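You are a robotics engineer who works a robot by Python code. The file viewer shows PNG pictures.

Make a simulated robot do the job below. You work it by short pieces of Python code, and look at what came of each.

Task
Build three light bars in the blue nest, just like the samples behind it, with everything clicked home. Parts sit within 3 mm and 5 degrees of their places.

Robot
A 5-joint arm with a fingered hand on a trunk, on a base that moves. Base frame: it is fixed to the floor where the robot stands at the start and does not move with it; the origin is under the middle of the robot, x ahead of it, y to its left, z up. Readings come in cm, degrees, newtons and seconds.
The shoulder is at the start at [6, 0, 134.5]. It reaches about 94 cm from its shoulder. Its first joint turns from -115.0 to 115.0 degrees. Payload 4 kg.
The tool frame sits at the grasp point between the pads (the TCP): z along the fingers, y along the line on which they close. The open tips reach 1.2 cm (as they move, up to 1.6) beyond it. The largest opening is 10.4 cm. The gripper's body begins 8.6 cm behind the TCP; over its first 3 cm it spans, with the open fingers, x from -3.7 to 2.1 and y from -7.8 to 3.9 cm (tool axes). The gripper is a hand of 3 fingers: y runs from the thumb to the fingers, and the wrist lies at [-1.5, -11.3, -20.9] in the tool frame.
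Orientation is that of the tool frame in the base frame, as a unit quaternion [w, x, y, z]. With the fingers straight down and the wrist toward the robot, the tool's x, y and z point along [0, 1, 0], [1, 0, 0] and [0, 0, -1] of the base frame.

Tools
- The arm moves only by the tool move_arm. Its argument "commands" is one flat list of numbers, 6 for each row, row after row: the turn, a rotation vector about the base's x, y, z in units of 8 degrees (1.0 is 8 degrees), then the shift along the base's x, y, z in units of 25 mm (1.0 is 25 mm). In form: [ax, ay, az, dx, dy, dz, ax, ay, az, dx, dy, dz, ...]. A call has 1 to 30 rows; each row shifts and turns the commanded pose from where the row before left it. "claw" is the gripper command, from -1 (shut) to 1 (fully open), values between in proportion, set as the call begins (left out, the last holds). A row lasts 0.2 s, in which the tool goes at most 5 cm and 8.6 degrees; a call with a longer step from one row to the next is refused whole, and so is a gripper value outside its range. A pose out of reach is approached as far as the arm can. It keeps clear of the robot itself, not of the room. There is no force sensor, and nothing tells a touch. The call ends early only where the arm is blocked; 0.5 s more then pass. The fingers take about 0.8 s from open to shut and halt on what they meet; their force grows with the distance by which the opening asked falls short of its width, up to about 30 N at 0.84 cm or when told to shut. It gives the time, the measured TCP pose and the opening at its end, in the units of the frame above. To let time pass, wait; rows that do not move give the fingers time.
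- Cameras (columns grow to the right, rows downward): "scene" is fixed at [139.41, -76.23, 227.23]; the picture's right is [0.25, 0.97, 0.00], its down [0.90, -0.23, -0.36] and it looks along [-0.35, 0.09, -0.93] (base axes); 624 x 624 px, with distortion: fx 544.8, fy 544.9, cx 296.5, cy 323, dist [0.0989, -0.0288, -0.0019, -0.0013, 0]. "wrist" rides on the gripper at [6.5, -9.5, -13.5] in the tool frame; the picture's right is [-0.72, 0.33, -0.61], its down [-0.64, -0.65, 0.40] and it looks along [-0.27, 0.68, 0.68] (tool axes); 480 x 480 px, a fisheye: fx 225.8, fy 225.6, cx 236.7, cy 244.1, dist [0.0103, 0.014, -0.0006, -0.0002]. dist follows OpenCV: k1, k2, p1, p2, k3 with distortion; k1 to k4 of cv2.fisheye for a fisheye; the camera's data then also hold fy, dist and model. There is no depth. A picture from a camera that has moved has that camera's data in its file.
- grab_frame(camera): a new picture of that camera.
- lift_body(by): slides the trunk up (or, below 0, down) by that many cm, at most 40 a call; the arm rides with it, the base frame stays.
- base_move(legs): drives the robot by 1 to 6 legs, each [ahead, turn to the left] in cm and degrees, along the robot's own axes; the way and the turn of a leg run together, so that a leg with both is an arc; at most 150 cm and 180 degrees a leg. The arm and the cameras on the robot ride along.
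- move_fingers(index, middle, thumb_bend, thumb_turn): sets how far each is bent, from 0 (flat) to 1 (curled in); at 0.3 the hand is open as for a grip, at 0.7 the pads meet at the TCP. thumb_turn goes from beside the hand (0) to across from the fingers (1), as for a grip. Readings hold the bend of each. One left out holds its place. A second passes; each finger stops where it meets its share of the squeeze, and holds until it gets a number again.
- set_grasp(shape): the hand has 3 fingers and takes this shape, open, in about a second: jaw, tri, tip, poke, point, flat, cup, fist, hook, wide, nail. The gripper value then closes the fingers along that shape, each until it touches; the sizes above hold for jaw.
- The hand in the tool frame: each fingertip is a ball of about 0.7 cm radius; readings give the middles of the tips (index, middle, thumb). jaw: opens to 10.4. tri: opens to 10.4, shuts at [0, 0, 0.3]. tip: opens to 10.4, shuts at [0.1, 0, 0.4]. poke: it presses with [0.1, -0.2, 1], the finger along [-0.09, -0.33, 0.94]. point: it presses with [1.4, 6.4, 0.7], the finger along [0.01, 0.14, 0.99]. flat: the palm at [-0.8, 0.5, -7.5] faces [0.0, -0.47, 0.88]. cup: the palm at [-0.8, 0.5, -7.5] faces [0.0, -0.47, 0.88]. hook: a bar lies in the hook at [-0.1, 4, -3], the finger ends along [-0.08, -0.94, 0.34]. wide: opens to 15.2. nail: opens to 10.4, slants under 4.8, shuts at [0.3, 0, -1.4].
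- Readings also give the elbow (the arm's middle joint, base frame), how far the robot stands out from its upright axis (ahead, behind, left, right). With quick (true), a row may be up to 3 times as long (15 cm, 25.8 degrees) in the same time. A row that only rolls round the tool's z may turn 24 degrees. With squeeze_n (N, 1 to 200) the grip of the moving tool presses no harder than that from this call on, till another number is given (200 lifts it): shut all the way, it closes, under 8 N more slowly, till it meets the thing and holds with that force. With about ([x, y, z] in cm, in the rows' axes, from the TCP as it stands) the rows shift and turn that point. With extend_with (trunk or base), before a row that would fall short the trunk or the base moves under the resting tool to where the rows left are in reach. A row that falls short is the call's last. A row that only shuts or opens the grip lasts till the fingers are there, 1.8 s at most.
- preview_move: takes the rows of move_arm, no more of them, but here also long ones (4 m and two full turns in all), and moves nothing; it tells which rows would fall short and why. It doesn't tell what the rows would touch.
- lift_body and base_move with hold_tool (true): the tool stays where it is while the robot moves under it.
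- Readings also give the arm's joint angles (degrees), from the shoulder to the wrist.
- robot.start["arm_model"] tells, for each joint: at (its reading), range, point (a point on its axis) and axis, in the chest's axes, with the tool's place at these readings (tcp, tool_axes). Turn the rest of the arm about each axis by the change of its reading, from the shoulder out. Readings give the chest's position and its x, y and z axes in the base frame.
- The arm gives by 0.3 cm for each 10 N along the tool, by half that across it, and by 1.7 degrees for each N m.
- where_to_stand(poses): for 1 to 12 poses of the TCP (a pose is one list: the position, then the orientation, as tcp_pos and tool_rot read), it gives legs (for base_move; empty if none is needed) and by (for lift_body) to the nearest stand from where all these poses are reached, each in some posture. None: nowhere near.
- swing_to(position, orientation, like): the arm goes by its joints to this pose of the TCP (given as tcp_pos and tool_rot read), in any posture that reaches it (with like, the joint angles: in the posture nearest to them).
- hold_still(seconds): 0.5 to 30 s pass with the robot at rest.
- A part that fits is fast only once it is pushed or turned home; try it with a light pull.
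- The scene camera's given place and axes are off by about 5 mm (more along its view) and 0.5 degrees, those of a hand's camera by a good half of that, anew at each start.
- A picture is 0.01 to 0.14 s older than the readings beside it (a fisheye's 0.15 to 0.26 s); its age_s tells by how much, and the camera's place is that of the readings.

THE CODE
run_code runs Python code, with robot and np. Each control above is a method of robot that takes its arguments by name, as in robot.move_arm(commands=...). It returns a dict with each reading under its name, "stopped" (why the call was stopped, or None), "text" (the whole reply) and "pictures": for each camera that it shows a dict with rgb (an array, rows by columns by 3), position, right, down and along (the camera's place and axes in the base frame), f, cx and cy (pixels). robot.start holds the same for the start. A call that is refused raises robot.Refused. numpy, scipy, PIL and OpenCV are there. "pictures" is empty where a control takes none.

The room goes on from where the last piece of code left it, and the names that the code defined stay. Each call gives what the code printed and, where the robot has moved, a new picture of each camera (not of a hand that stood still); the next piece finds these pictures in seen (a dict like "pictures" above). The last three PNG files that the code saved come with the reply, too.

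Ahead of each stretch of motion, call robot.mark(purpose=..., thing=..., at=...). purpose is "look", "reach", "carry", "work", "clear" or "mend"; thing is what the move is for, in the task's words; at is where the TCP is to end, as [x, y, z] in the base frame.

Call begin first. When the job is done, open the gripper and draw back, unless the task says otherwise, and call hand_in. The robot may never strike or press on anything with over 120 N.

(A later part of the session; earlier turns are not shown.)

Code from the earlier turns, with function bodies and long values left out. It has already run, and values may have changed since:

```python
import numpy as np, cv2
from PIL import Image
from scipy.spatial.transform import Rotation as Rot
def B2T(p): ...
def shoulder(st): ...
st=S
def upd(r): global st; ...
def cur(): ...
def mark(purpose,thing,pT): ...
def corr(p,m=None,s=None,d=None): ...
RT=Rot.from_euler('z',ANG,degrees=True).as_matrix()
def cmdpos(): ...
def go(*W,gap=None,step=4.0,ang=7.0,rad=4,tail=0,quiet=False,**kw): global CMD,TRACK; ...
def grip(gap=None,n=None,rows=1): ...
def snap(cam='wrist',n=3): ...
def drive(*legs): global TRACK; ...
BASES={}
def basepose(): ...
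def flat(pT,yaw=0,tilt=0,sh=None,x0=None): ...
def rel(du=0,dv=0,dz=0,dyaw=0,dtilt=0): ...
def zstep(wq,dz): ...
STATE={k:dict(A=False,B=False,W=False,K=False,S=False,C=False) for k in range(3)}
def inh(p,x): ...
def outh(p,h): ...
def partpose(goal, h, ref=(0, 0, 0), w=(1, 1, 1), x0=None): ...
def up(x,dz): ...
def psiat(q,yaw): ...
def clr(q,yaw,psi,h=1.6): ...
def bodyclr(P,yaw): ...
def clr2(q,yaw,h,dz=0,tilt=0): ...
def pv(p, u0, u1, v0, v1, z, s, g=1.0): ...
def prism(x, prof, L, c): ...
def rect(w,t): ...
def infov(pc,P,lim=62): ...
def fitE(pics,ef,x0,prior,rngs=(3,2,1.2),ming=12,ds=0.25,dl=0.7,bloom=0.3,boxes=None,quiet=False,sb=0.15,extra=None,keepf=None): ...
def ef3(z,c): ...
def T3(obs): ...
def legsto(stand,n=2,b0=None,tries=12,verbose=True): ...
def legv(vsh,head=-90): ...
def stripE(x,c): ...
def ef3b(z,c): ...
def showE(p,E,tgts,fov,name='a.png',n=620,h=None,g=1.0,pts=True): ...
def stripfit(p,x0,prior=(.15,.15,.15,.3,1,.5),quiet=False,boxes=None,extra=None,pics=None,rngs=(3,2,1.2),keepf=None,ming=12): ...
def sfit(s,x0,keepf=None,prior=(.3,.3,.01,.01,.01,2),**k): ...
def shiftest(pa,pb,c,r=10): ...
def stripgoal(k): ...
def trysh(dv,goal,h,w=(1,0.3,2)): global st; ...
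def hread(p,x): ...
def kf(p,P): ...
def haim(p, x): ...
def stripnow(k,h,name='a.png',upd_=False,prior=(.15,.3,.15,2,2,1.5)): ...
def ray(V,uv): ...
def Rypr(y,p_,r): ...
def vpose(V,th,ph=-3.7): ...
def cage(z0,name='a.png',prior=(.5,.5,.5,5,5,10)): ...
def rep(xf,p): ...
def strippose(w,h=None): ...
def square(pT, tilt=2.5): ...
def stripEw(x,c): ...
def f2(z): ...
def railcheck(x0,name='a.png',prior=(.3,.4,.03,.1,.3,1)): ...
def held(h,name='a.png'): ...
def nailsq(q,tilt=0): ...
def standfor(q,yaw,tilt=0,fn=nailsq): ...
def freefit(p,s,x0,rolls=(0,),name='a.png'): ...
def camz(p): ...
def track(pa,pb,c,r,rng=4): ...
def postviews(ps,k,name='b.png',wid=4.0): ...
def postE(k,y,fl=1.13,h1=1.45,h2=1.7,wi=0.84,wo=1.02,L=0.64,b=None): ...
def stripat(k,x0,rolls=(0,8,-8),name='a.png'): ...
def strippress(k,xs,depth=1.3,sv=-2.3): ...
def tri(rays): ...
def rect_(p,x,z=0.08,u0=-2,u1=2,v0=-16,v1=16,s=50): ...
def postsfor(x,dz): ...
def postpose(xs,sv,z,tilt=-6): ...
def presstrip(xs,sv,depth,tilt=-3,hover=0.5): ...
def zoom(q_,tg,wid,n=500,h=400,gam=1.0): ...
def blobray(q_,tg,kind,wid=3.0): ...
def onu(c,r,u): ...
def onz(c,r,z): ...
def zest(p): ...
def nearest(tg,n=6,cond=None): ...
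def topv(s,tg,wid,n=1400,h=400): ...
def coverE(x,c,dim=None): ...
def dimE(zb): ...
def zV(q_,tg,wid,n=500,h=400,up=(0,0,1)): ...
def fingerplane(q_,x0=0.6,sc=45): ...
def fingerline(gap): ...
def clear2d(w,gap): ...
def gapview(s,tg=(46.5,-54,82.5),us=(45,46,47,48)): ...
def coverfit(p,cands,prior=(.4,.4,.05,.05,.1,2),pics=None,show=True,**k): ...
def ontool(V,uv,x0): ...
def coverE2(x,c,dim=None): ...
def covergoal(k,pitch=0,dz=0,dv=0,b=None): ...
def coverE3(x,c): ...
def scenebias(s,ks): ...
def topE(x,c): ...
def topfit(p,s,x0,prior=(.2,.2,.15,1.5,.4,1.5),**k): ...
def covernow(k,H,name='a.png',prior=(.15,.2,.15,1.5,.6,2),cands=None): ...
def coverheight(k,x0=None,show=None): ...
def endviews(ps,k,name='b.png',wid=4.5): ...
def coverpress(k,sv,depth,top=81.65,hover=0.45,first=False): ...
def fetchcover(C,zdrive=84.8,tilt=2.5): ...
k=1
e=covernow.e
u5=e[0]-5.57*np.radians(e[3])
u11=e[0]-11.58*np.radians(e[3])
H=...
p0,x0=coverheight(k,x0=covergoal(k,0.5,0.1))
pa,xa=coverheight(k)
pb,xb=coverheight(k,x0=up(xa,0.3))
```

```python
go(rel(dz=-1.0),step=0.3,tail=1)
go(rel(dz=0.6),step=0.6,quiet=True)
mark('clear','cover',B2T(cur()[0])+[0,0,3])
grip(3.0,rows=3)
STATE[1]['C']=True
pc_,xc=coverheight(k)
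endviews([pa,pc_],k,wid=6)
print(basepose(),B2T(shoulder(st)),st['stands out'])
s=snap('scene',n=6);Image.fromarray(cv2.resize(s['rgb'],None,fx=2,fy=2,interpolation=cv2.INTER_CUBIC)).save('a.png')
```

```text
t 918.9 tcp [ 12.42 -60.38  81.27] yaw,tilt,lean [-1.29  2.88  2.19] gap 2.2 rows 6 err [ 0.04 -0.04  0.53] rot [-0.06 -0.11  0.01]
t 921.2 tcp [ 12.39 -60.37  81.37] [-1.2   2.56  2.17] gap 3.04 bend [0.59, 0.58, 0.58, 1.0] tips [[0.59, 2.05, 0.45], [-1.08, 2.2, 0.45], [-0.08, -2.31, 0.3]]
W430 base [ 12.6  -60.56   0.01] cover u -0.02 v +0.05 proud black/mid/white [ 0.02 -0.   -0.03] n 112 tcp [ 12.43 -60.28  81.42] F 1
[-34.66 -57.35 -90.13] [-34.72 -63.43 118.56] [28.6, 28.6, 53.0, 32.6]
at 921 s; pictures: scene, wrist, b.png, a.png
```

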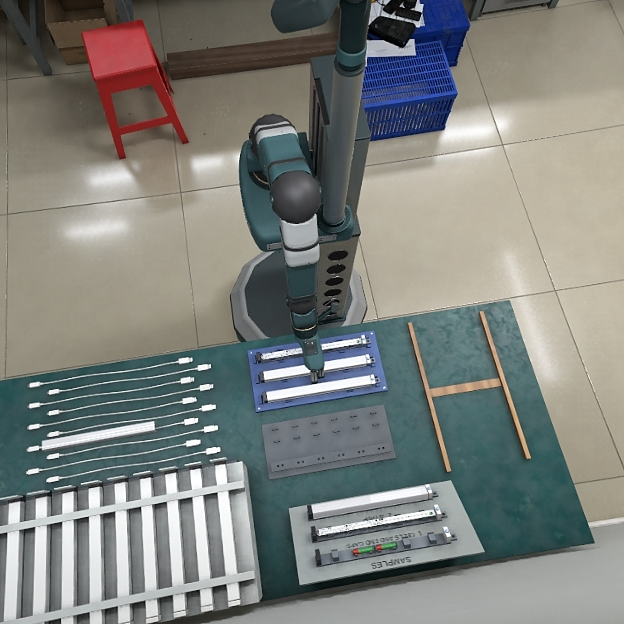

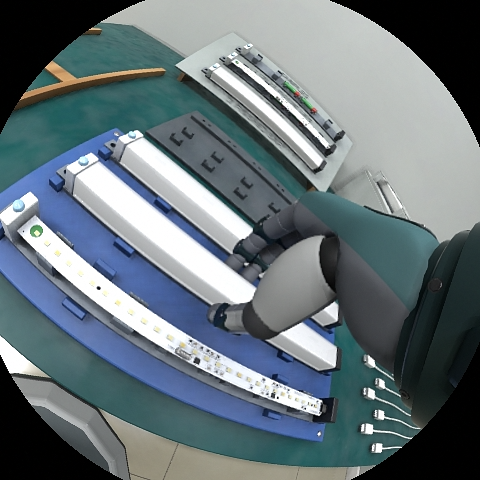

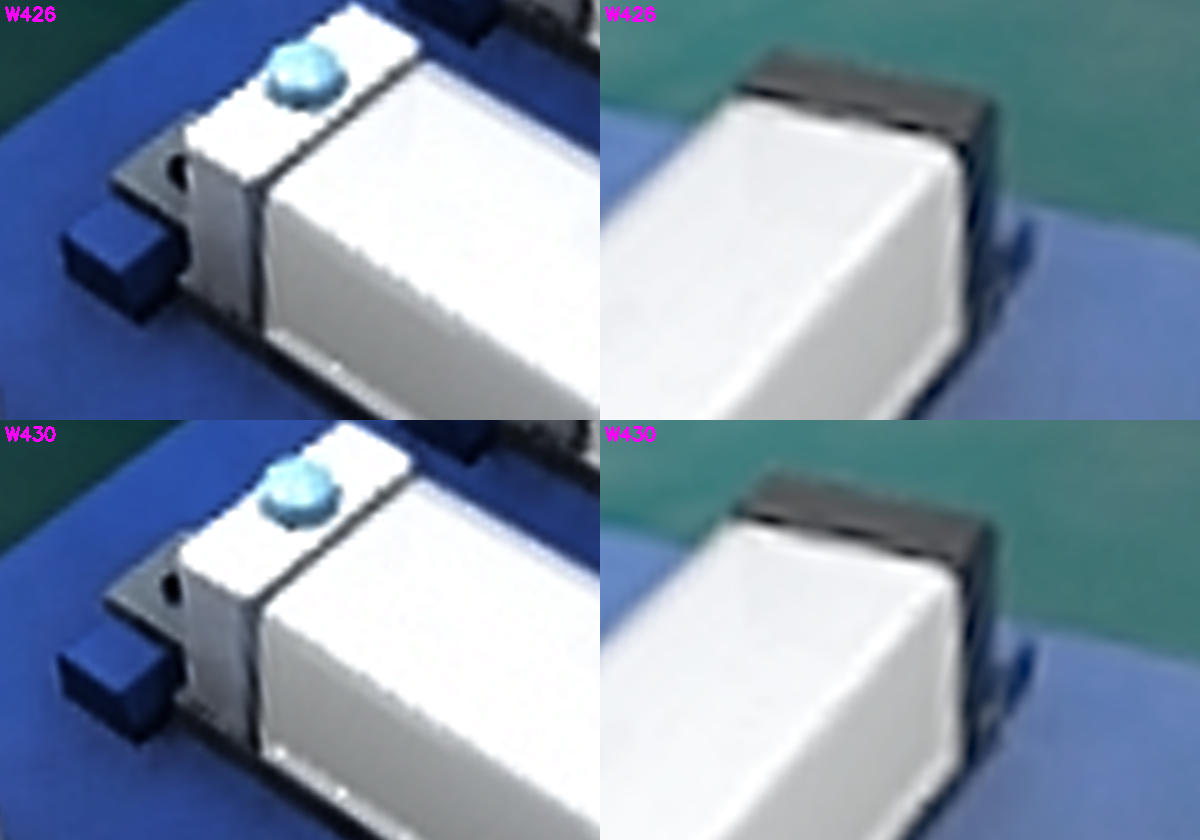

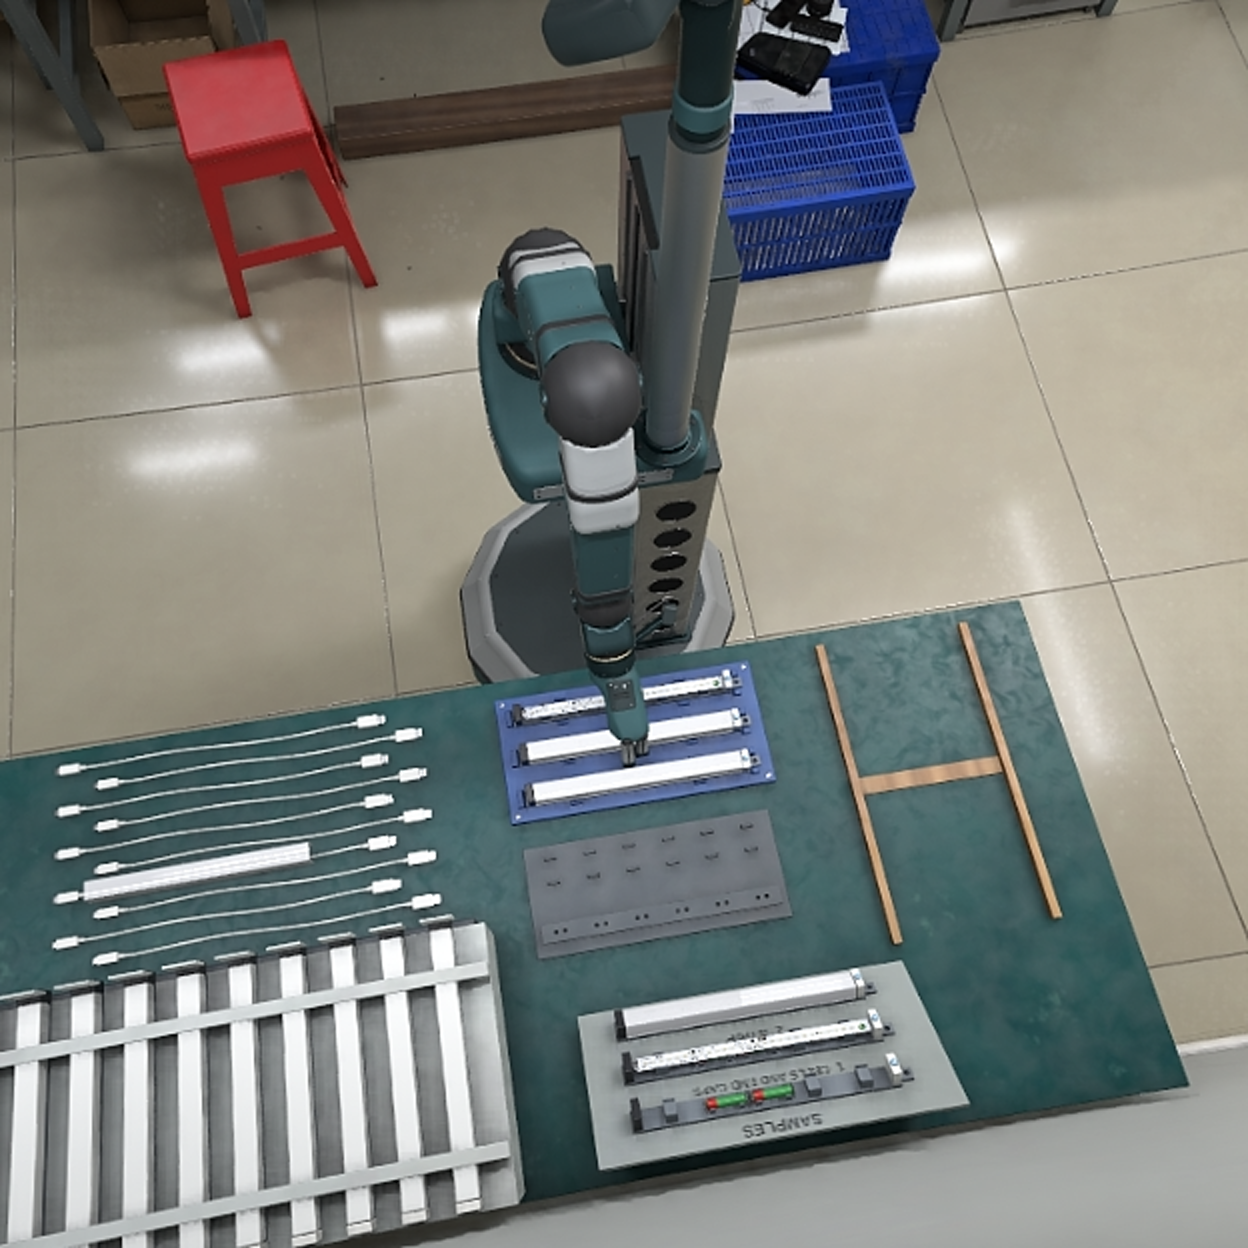

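```python
pc=corr(s)
def pixfloor(uv,z=0):
    d=cv2.undistortPoints(np.array([[uv]],float),np.array([[pc['f'],0,pc['cx']],[0,pc['fy'],pc['cy']],[0,0,1]]),np.array(pc['dist'],float))[0,0]
    r=RT.T@(np.array(pc['along'])+d[0]*np.array(pc['right'])+d[1]*np.array(pc['down']));return onz(B2T(pc['position']),r,z)
legs=[pixfloor((188,142)),pixfloor((121,158))];print('stool legs',legs)
assert max(l[0] for l in legs)<-75
CC=np.array([20.75,-120.05,79.05,0,0,0.17])
p,x,wq=fetchcover(CC)
```

```text
stool legs [array([-136.96,  -96.15,    0.  ]), array([-132.41, -129.57,    0.  ])]
t 922.6 tcp [ 20.78 -61.79  84.6 ] yaw,tilt,lean [ 0.39  2.44 -0.22] gap 3.4 rows 5 err [-0.02 -0.03 -0.2 ] rot [-0.22  0.06  0.21]
t 926.1 tcpT [  20.35 -123.27   84.63] al,th,ph,off [-0.4  39.68  0.11 -0.06] gap 3.4 shT [ -35.07 -124.35  118.51] head -90.43 q [-90.2, 49.9, 0.0, 111.5, 0.0, -21.0, -0.2]
[ -35.07 -124.35  118.51] [  20.35 -123.27   84.63]
t 927.8 tcp [  20.9  -119.62   81.44] yaw,tilt,lean [0.51 2.35 2.04] gap 3.4 rows 8 err [0.1  0.26 0.02] rot [-0.08  0.15  0.33]
[  20.72 -119.6    81.45] [[23.13, -119.0, 81.14], [23.14, -120.65, 81.06], [18.3, -119.62, 81.04]]
n 98 cover [  20.56 -119.72   79.06] yaw,pitch,roll [ 0.24  0.01 -0.  ]
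tcp - cover [0.16 0.12 2.4 ] yaw 0.2216851140375004
at 928 s; pictures: scene, wrist, a.png
```

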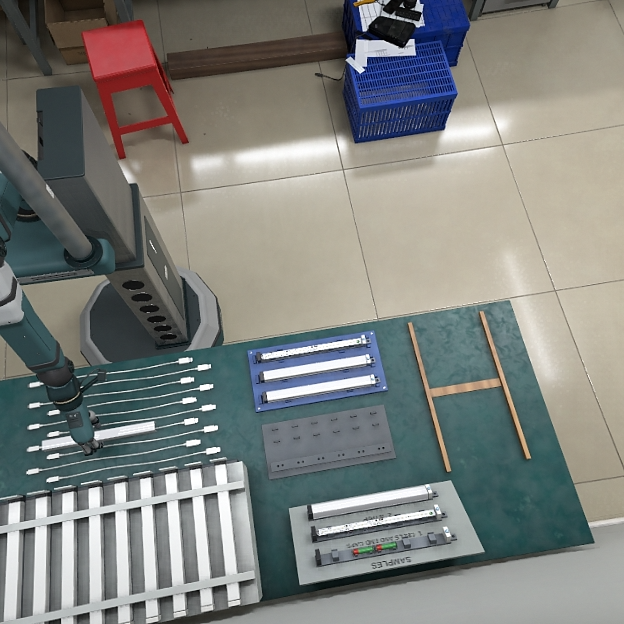

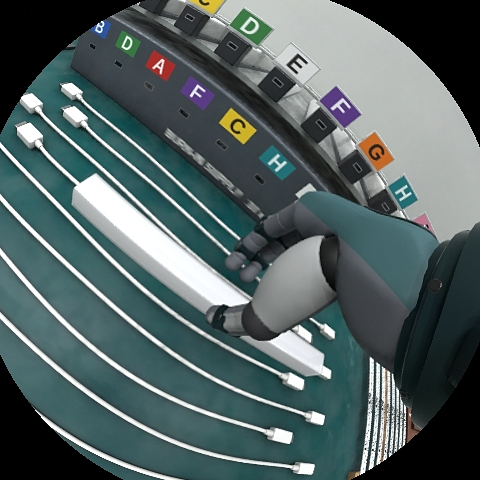

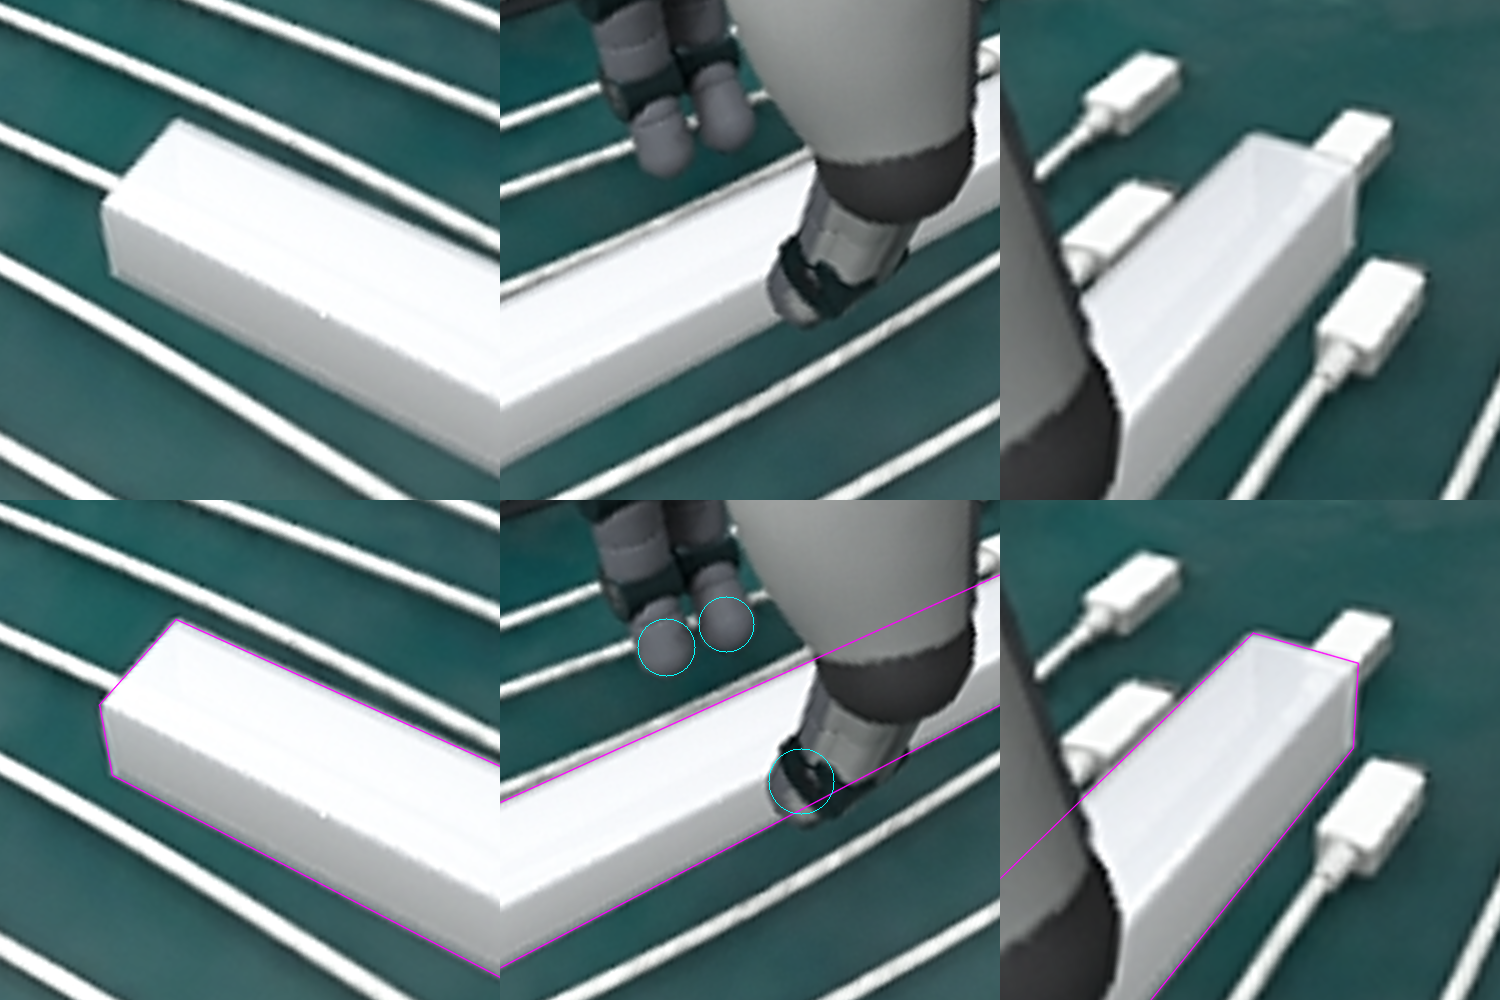

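```python
CC=x.copy()
go(rel(du=-0.1,dz=-1.5,dyaw=-0.15),step=0.8,tail=1)
grip(1.65,n=200,rows=5)
p=snap();x=coverfit(p,[CC],prior=(.4,.4,.05,.3,2,2),show=False);hc=inh(p,x);print(hc[0])
k=0;mark('carry','cover',[BASES[k][0],-60.4,81.5])
sv=B2T(shoulder(st))[1]
w1=flat([BASES[k][0]+0.1,sv+4.3,85.5],0,2.5)
go(rel(dz=3.0),w1,step=2.4,rad=1.5,tail=3)
p=snap();s=snap('scene',n=8)
x=coverfit(p,[outh(p,hc)],prior=(.3,.3,.3,3,3,3));H=inh(p,x);print('in hand',H[0],'turned',Rot.from_matrix(H[1]@hc[1].T).as_rotvec(degrees=True),st['finger_gap'])
for vs in(-67,-66,-65,-64,-63,-62): 
    q_,e=trysh(vs-sv,covergoal(k,1.3,2.5),H,w=(0.3,0.3,2));print(vs,np.round(q_,2),e)
```

```text
t 928.7 tcp [  20.79 -119.94   79.91] yaw,tilt,lean [0.43 2.27 1.96] gap 3.4 rows 4 err [ 0.09 -0.06 -0.03] rot [-0.3   0.23  0.39]
t 930.8 tcp [  20.78 -119.94   79.93] [0.43 2.27 1.96] gap 2.08 bend [0.62, 0.62, 0.62, 1.0] tips [[0.64, 1.66, 0.47], [-1.13, 1.8, 0.33], [0.04, -1.72, 0.29]]
n 92 cover [  20.83 -119.75   79.05] yaw,pitch,roll [-0.21 -0.01  0.91]
[-0.03 -0.09  0.95]
t 933.2 tcp [   6.85 -120.08   85.6 ] yaw,tilt,lean [-0.07  2.15  2.69] gap 2.15 rows 11 err [-0.04  0.    0.1 ] rot [-0.06  0.35 -0.07]
n 100 cover [   6.89 -120.2    84.66] yaw,pitch,roll [0.31 1.27 0.12]
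in hand [-0.08 -0.12  0.95] turned [-0.85  0.6  -0.9 ] 2.15
-67 [   6.87 -117.94   83.96   39.36   -8.  ] [2.39 0.29 0.04]
-66 [   6.87 -118.92   83.96   39.42   -6.46] [1.42 0.13 0.02]
-65 [   6.87 -119.91   83.96   39.46   -4.92] [0.44 0.03 0.01]
-64 [   6.87 -120.89   83.96   39.45   -3.37] [-0.54 -0.02 -0.01]
-63 [   6.87 -121.87   83.96   39.42   -1.82] [-1.52 -0.02 -0.03]
-62 [   6.87 -122.86   83.96   39.35   -0.27] [-2.51  0.04 -0.04]
at 933 s; pictures: scene, wrist, a.png
```

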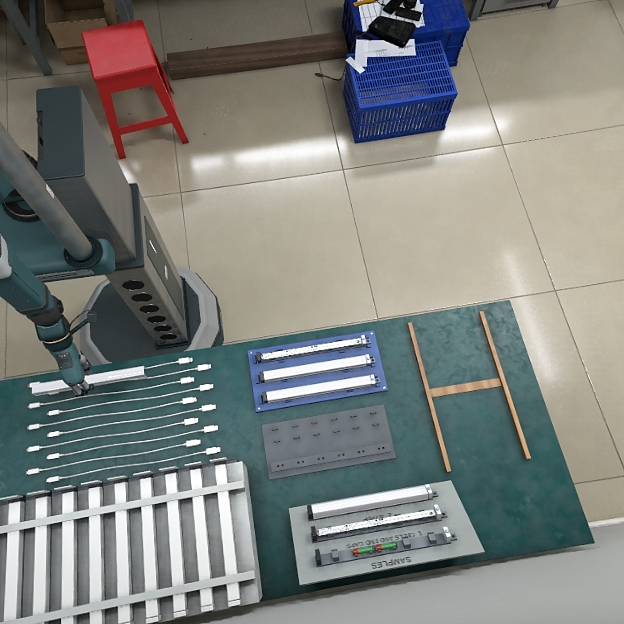

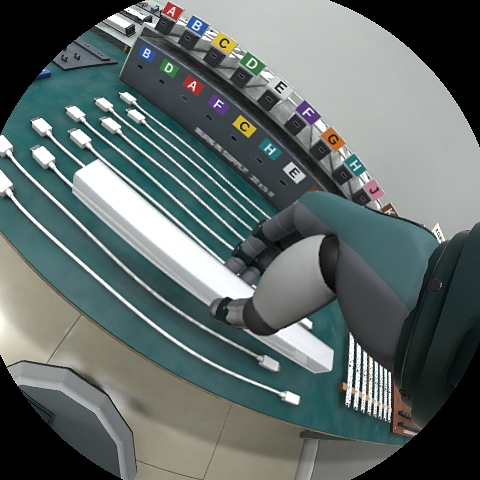

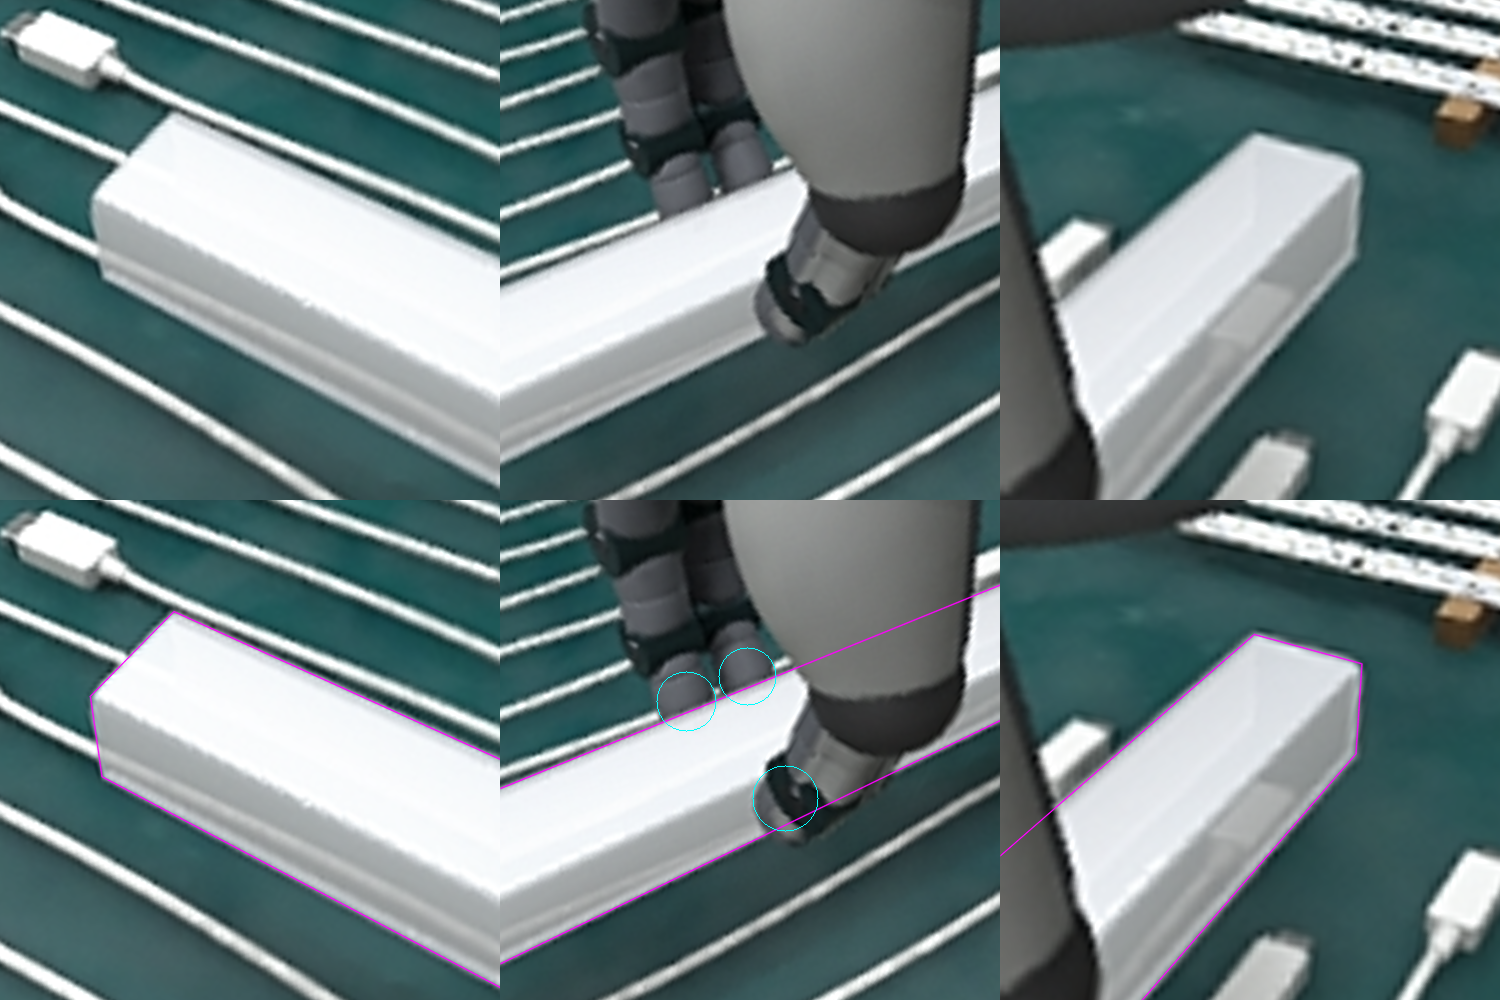

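```python
drive(legv(-64.6));upd(robot.hold_still(seconds=0.5));print(B2T(shoulder(st)))
p=snap();x=coverfit(p,[outh(p,H)],prior=(.1,.15,.1,1.5,.6,2),show=False);H=inh(p,x)
w=partpose(covergoal(k,1.3,2.8,0.0),H,w=(0.3,0.3,2));w[0]-=0.1;print(w,partpose.err)
go(zstep(w,0.5),w,step=1.2,rad=0.4,tail=3)
p,x,H=covernow(k,H)
```

```text
t 936.5 tcpT [  6.91 -61.87  85.51] al,th,ph,off [ 4.39 39.26 -4.22  0.21] gap 2.15 shT [-35.01 -66.94 118.42] head -89.33 q [-93.9, 41.6, 0.0, 137.0, 0.0, -38.0, 4.2]
[-35.   -66.9  118.42]
n 74 cover [  7.01 -61.7   84.59] yaw,pitch,roll [1.24 0.99 0.  ]
[np.float64(6.740340030489545), np.float64(-60.603621449400954), np.float64(84.28261399448652), np.float64(39.3249116914046), np.float64(-7.523401489874613)] [1.82 0.21 0.03]
t 939.0 tcp [  6.7  -60.66  84.36] yaw,tilt,lean [-0.1   1.9   4.63] gap 2.15 rows 6 err [-0.04 -0.06  0.08] rot [-0.13  0.18 -0.03]
   base 1 seems moved by [ 0.07 -0.34  0.    0.    0.   -0.23]
n 106 82 bases [[6.79, -60.55, 0.13], [12.67, -60.9, -0.15], [18.47, -60.58, -0.02]] 
 yaw,pitch,roll [-0.95  2.93  0.21] 
 in hand [ 0.03 -0.07  1.  ] turned in hand [-0.16 -0.1   0.86] gap 2.15 true-aim [ 0.1  -0.04  0.11]
  black end u -0.23 v -14.29 bottom 81.59
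       post u -0.17 v -10.96 bottom 81.76
       post u +0.10 v +5.63 bottom 82.61
       post u +0.20 v +11.64 bottom 82.92
  white end u +0.25 v +14.43 bottom 83.06
at 939 s; pictures: scene, wrist, a.png
```

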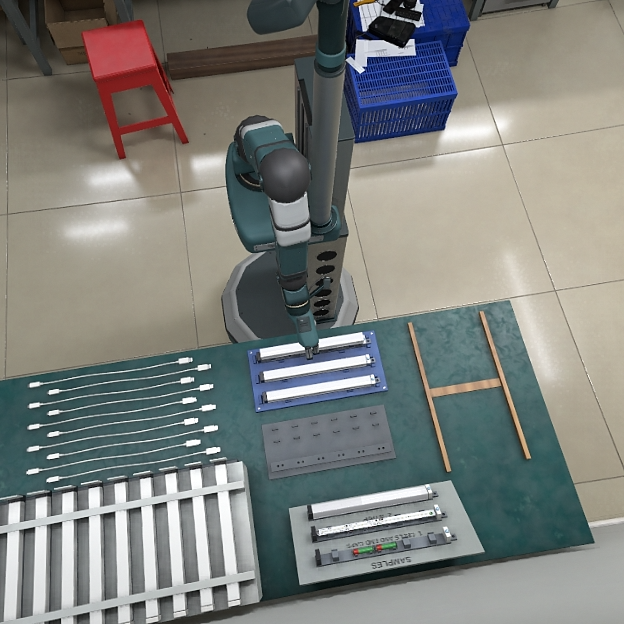

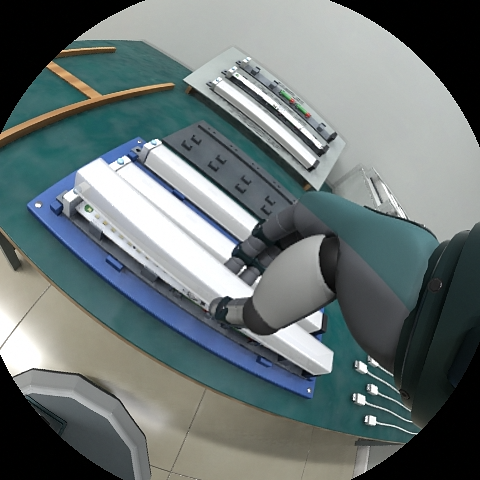

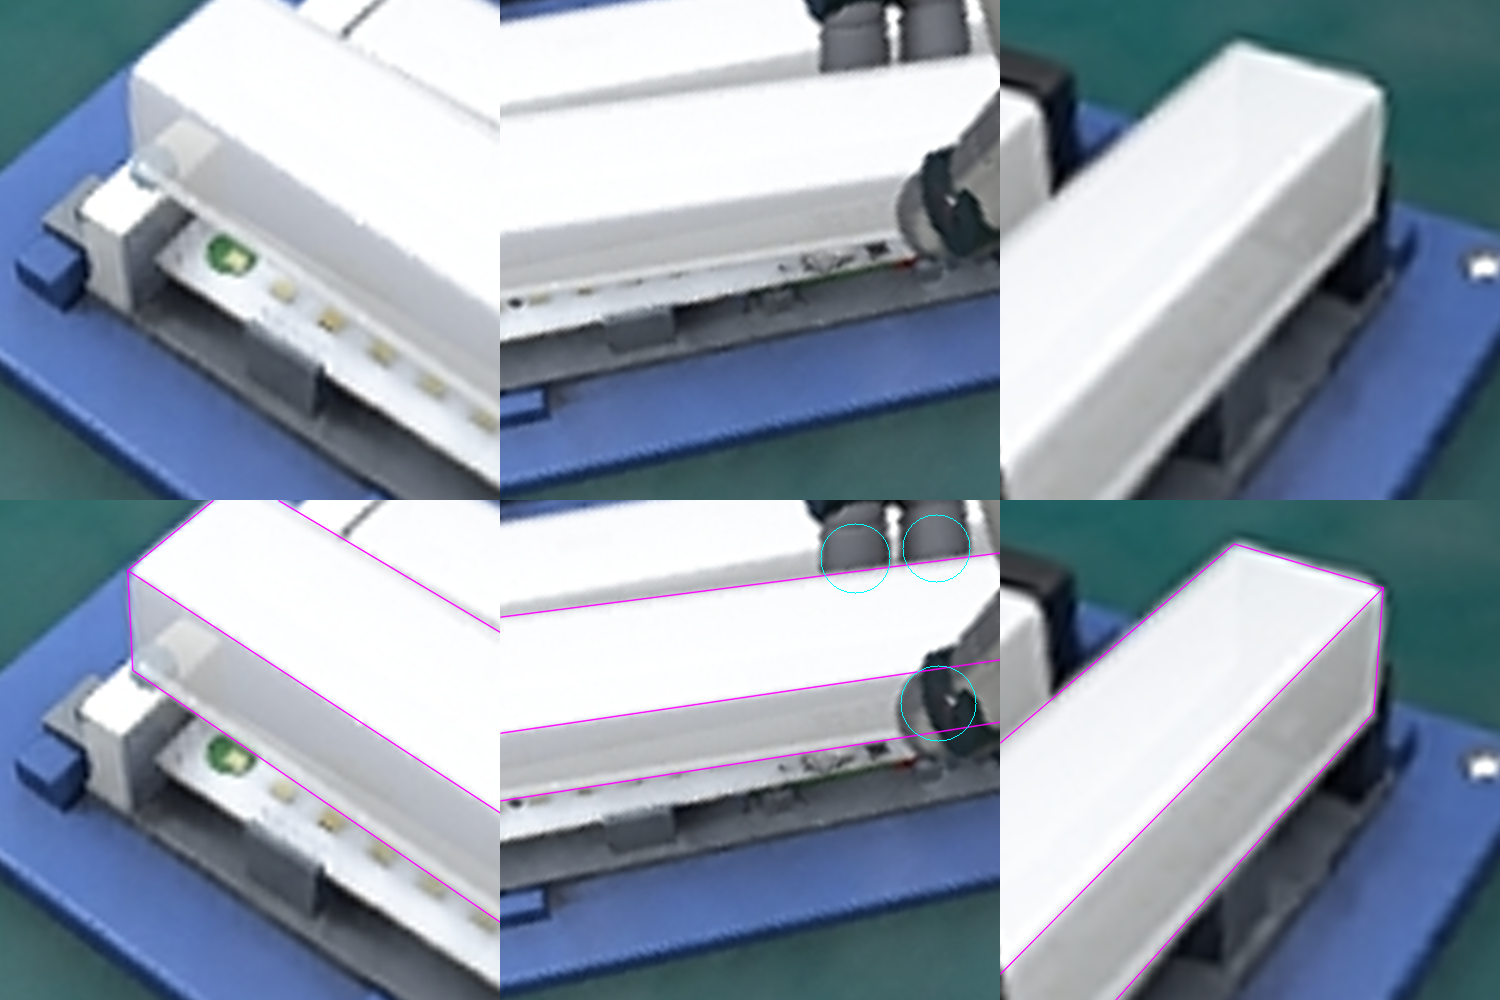

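```python
go(rel(dz=-0.25,dyaw=0.9),rel(dz=-0.65,dyaw=0.9),step=0.3,ang=0.9,rad=0.03,tail=2)
p,x,H=covernow(k,H)
```

```text
t 940.3 tcp [  6.65 -60.54  83.67] yaw,tilt,lean [0.72 2.03 4.05] gap 2.15 rows 6 err [-0.08  0.08  0.03] rot [-0.05  0.04 -0.11]
n 109 82 bases [[6.79, -60.55, 0.1], [12.63, -60.49, 0.12], [18.47, -60.58, -0.04]] 
 yaw,pitch,roll [-0.11  2.42  0.05] 
 in hand [ 0.03 -0.05  1.01] turned in hand [-0.08 -0.03  0.08] gap 2.15 true-aim [-0.01  0.04  0.07]
  black end u -0.11 v -14.24 bottom 81.00
       post u -0.11 v -10.92 bottom 81.14
       post u -0.08 v +5.69 bottom 81.84
       post u -0.06 v +11.69 bottom 82.10
  white end u -0.06 v +14.49 bottom 82.21
at 940 s; pictures: scene, wrist, a.png
```

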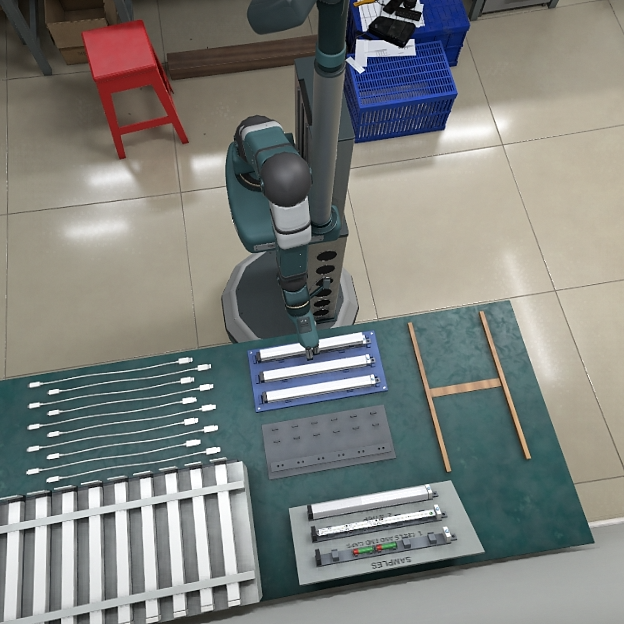

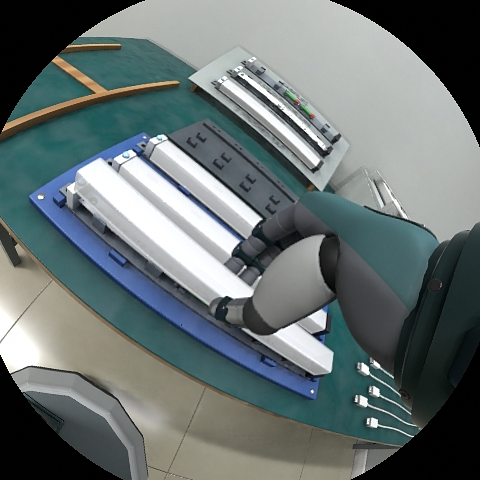

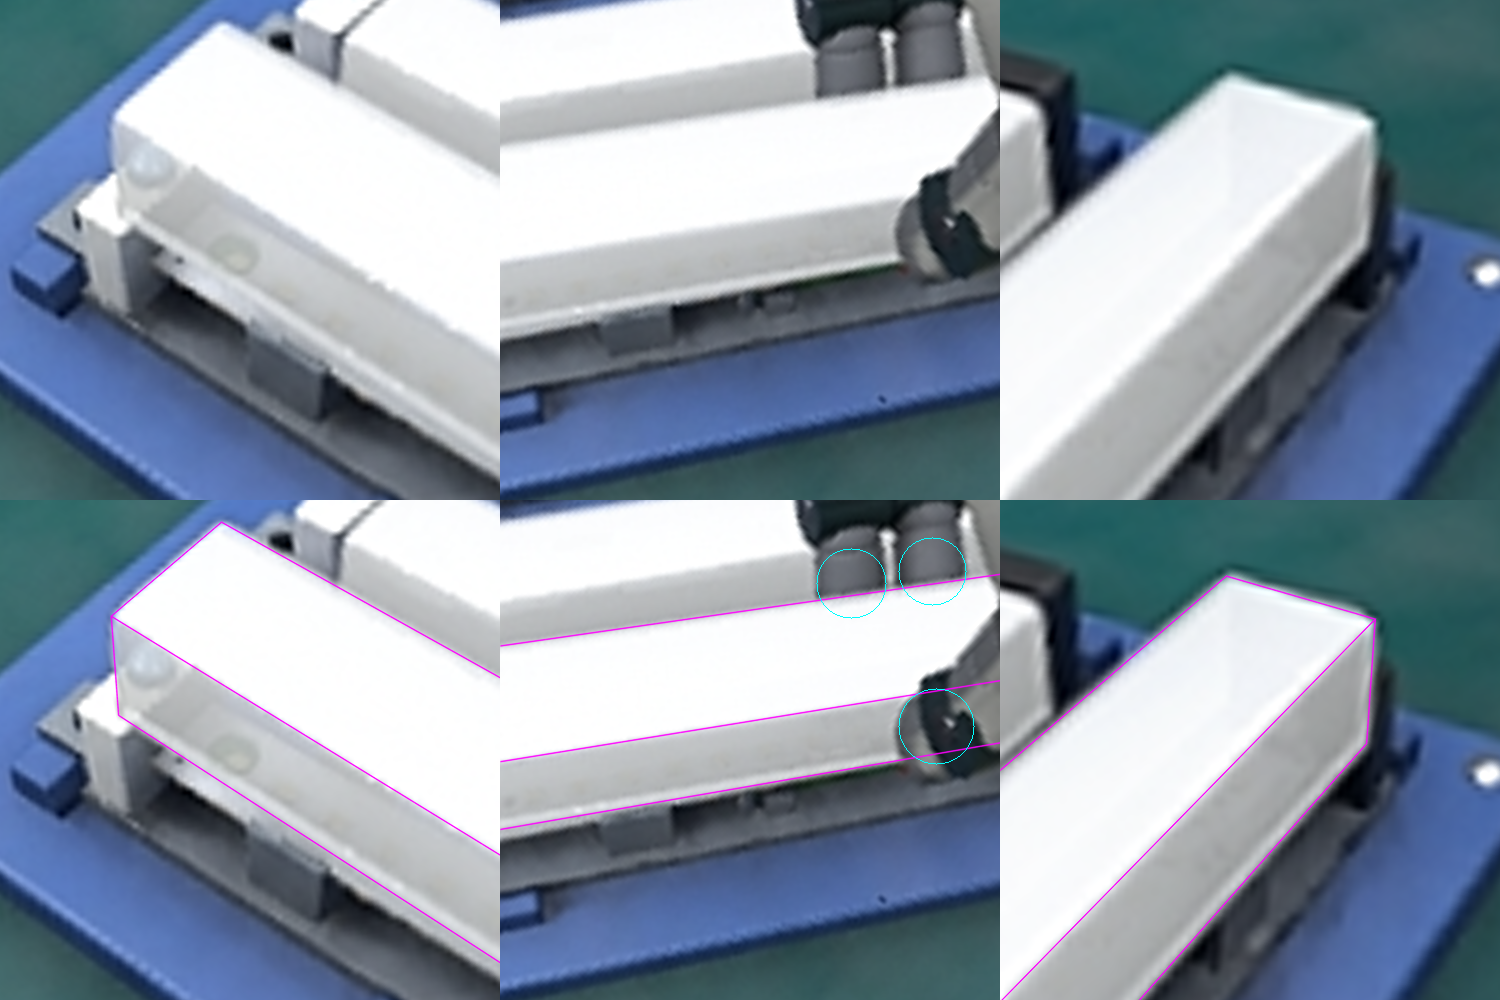

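```python
go(rel(du=+0.08,dv=-0.07,dz=-0.55),step=0.2,tail=2)
p,x,H=covernow(k,H)
print(st['tcp_pos'] if 'tcp_pos' in st else st.keys())
```

```text
t 941.6 tcp [  6.74 -60.74  83.08] yaw,tilt,lean [0.72 2.12 3.98] gap 2.15 rows 6 err [-0.07 -0.06  0.  ] rot [-0.06 -0.04 -0.12]
n 108 82 bases [[6.78, -60.55, 0.09], [12.6, -60.5, 0.09], [18.46, -60.51, -0.07]] 
 yaw,pitch,roll [-0.06  2.52 -0.43] 
 in hand [ 0.   -0.06  0.99] turned in hand [-0.47  0.24 -0.16] gap 2.15 true-aim [ 0.02 -0.01  0.03]
  black end u +0.00 v -14.40 bottom 80.42
       post u +0.01 v -11.07 bottom 80.57
       post u +0.02 v +5.54 bottom 81.30
       post u +0.03 v +11.54 bottom 81.56
  white end u +0.03 v +14.34 bottom 81.69
[93.29, -60.45, 83.08]
at 942 s; pictures: scene, wrist, a.png
```

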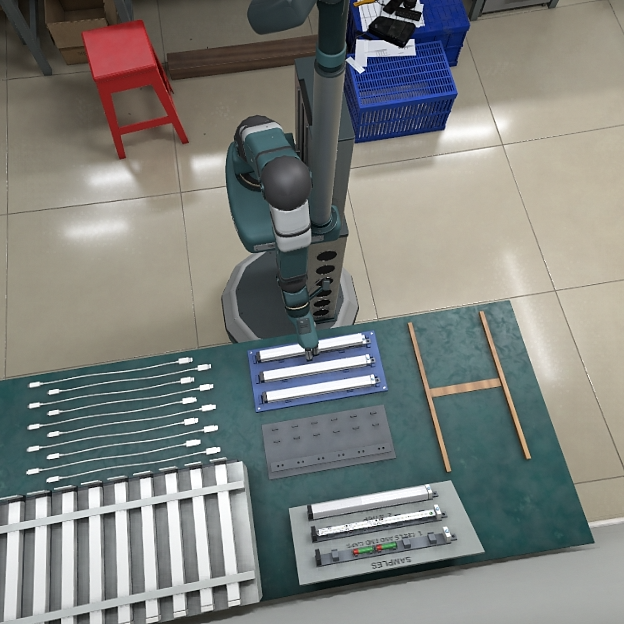

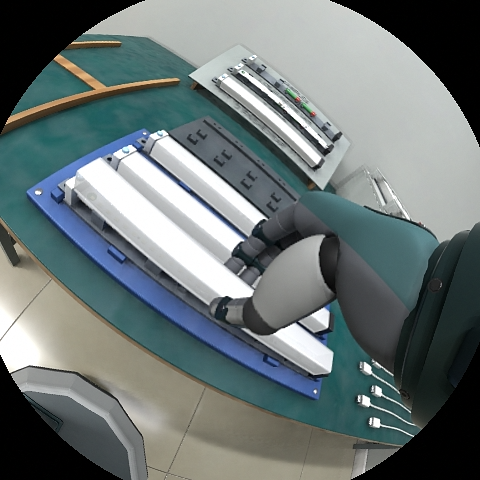

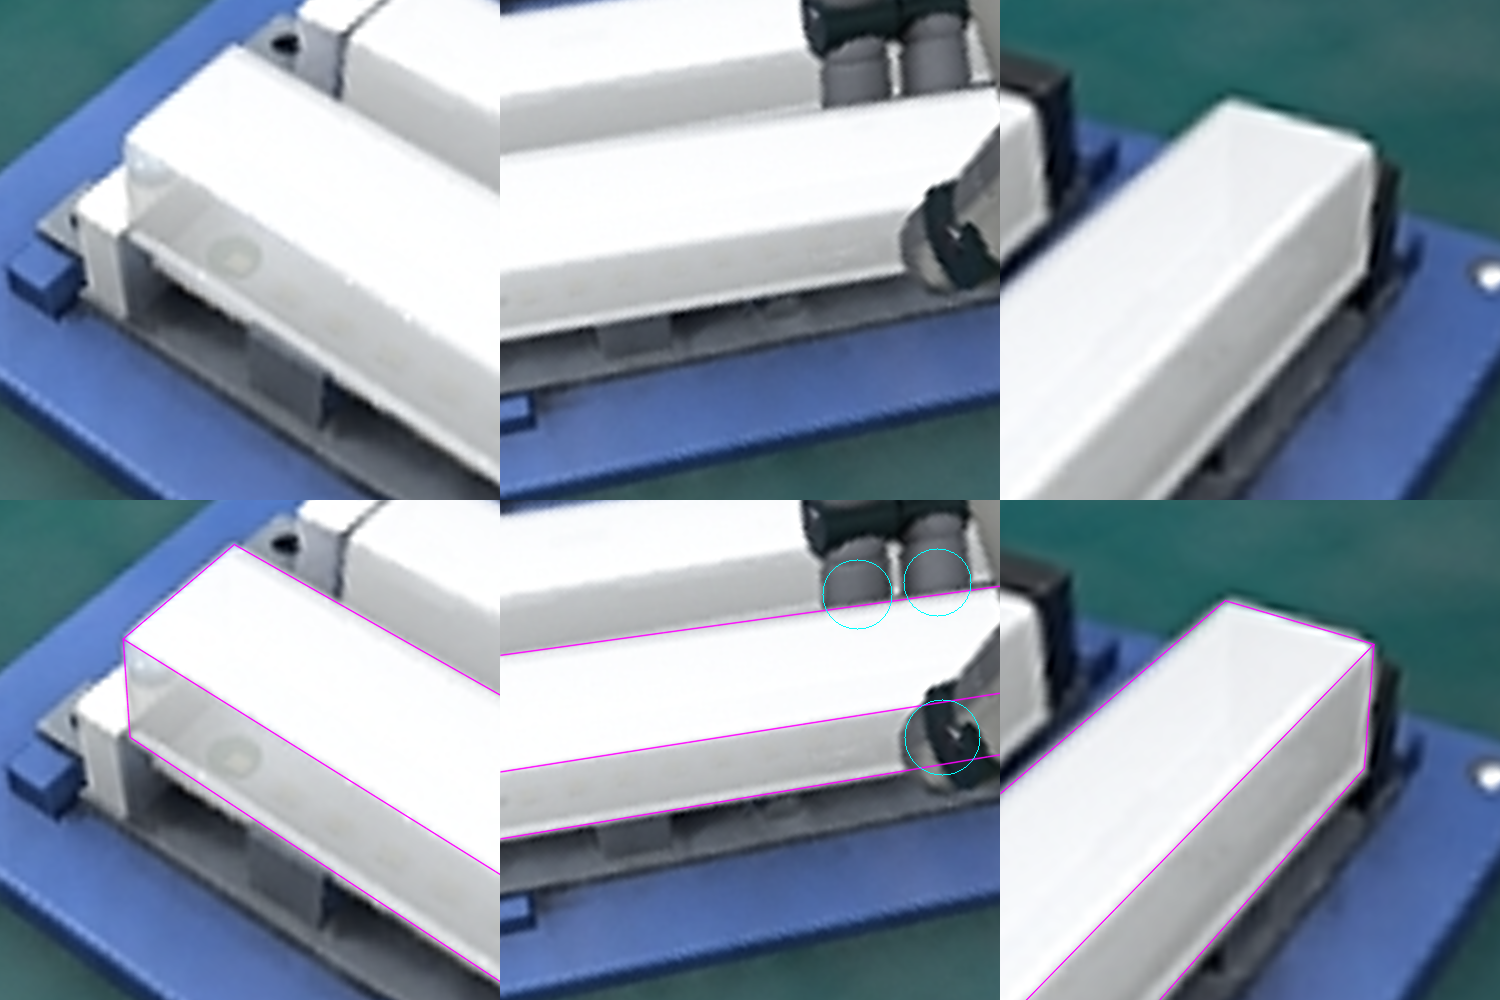

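```python
go(rel(dv=+0.06,dz=-0.55),step=0.2,tail=2)
p,x,H=covernow(k,H)
```

```text
t 942.9 tcp [  6.86 -60.6   82.57] yaw,tilt,lean [0.72 2.03 4.05] gap 2.04 rows 6 err [0.06 0.03 0.03] rot [-0.02  0.04 -0.11]
n 105 82 bases [[6.79, -60.55, 0.0], [12.62, -60.47, 0.09], [18.46, -60.48, -0.07]] 
 yaw,pitch,roll [-0.17  1.41 -0.2 ] 
 in hand [-0.03 -0.04  1.05] turned in hand [ 0.21 -1.15  0.23] gap 2.04 true-aim [0.05 0.06 0.05]
  black end u +0.02 v -14.31 bottom 80.11
       post u +0.03 v -10.98 bottom 80.19
       post u +0.08 v +5.63 bottom 80.60
       post u +0.10 v +11.64 bottom 80.75
  white end u +0.11 v +14.44 bottom 80.82
at 943 s; pictures: scene, wrist, a.png
```

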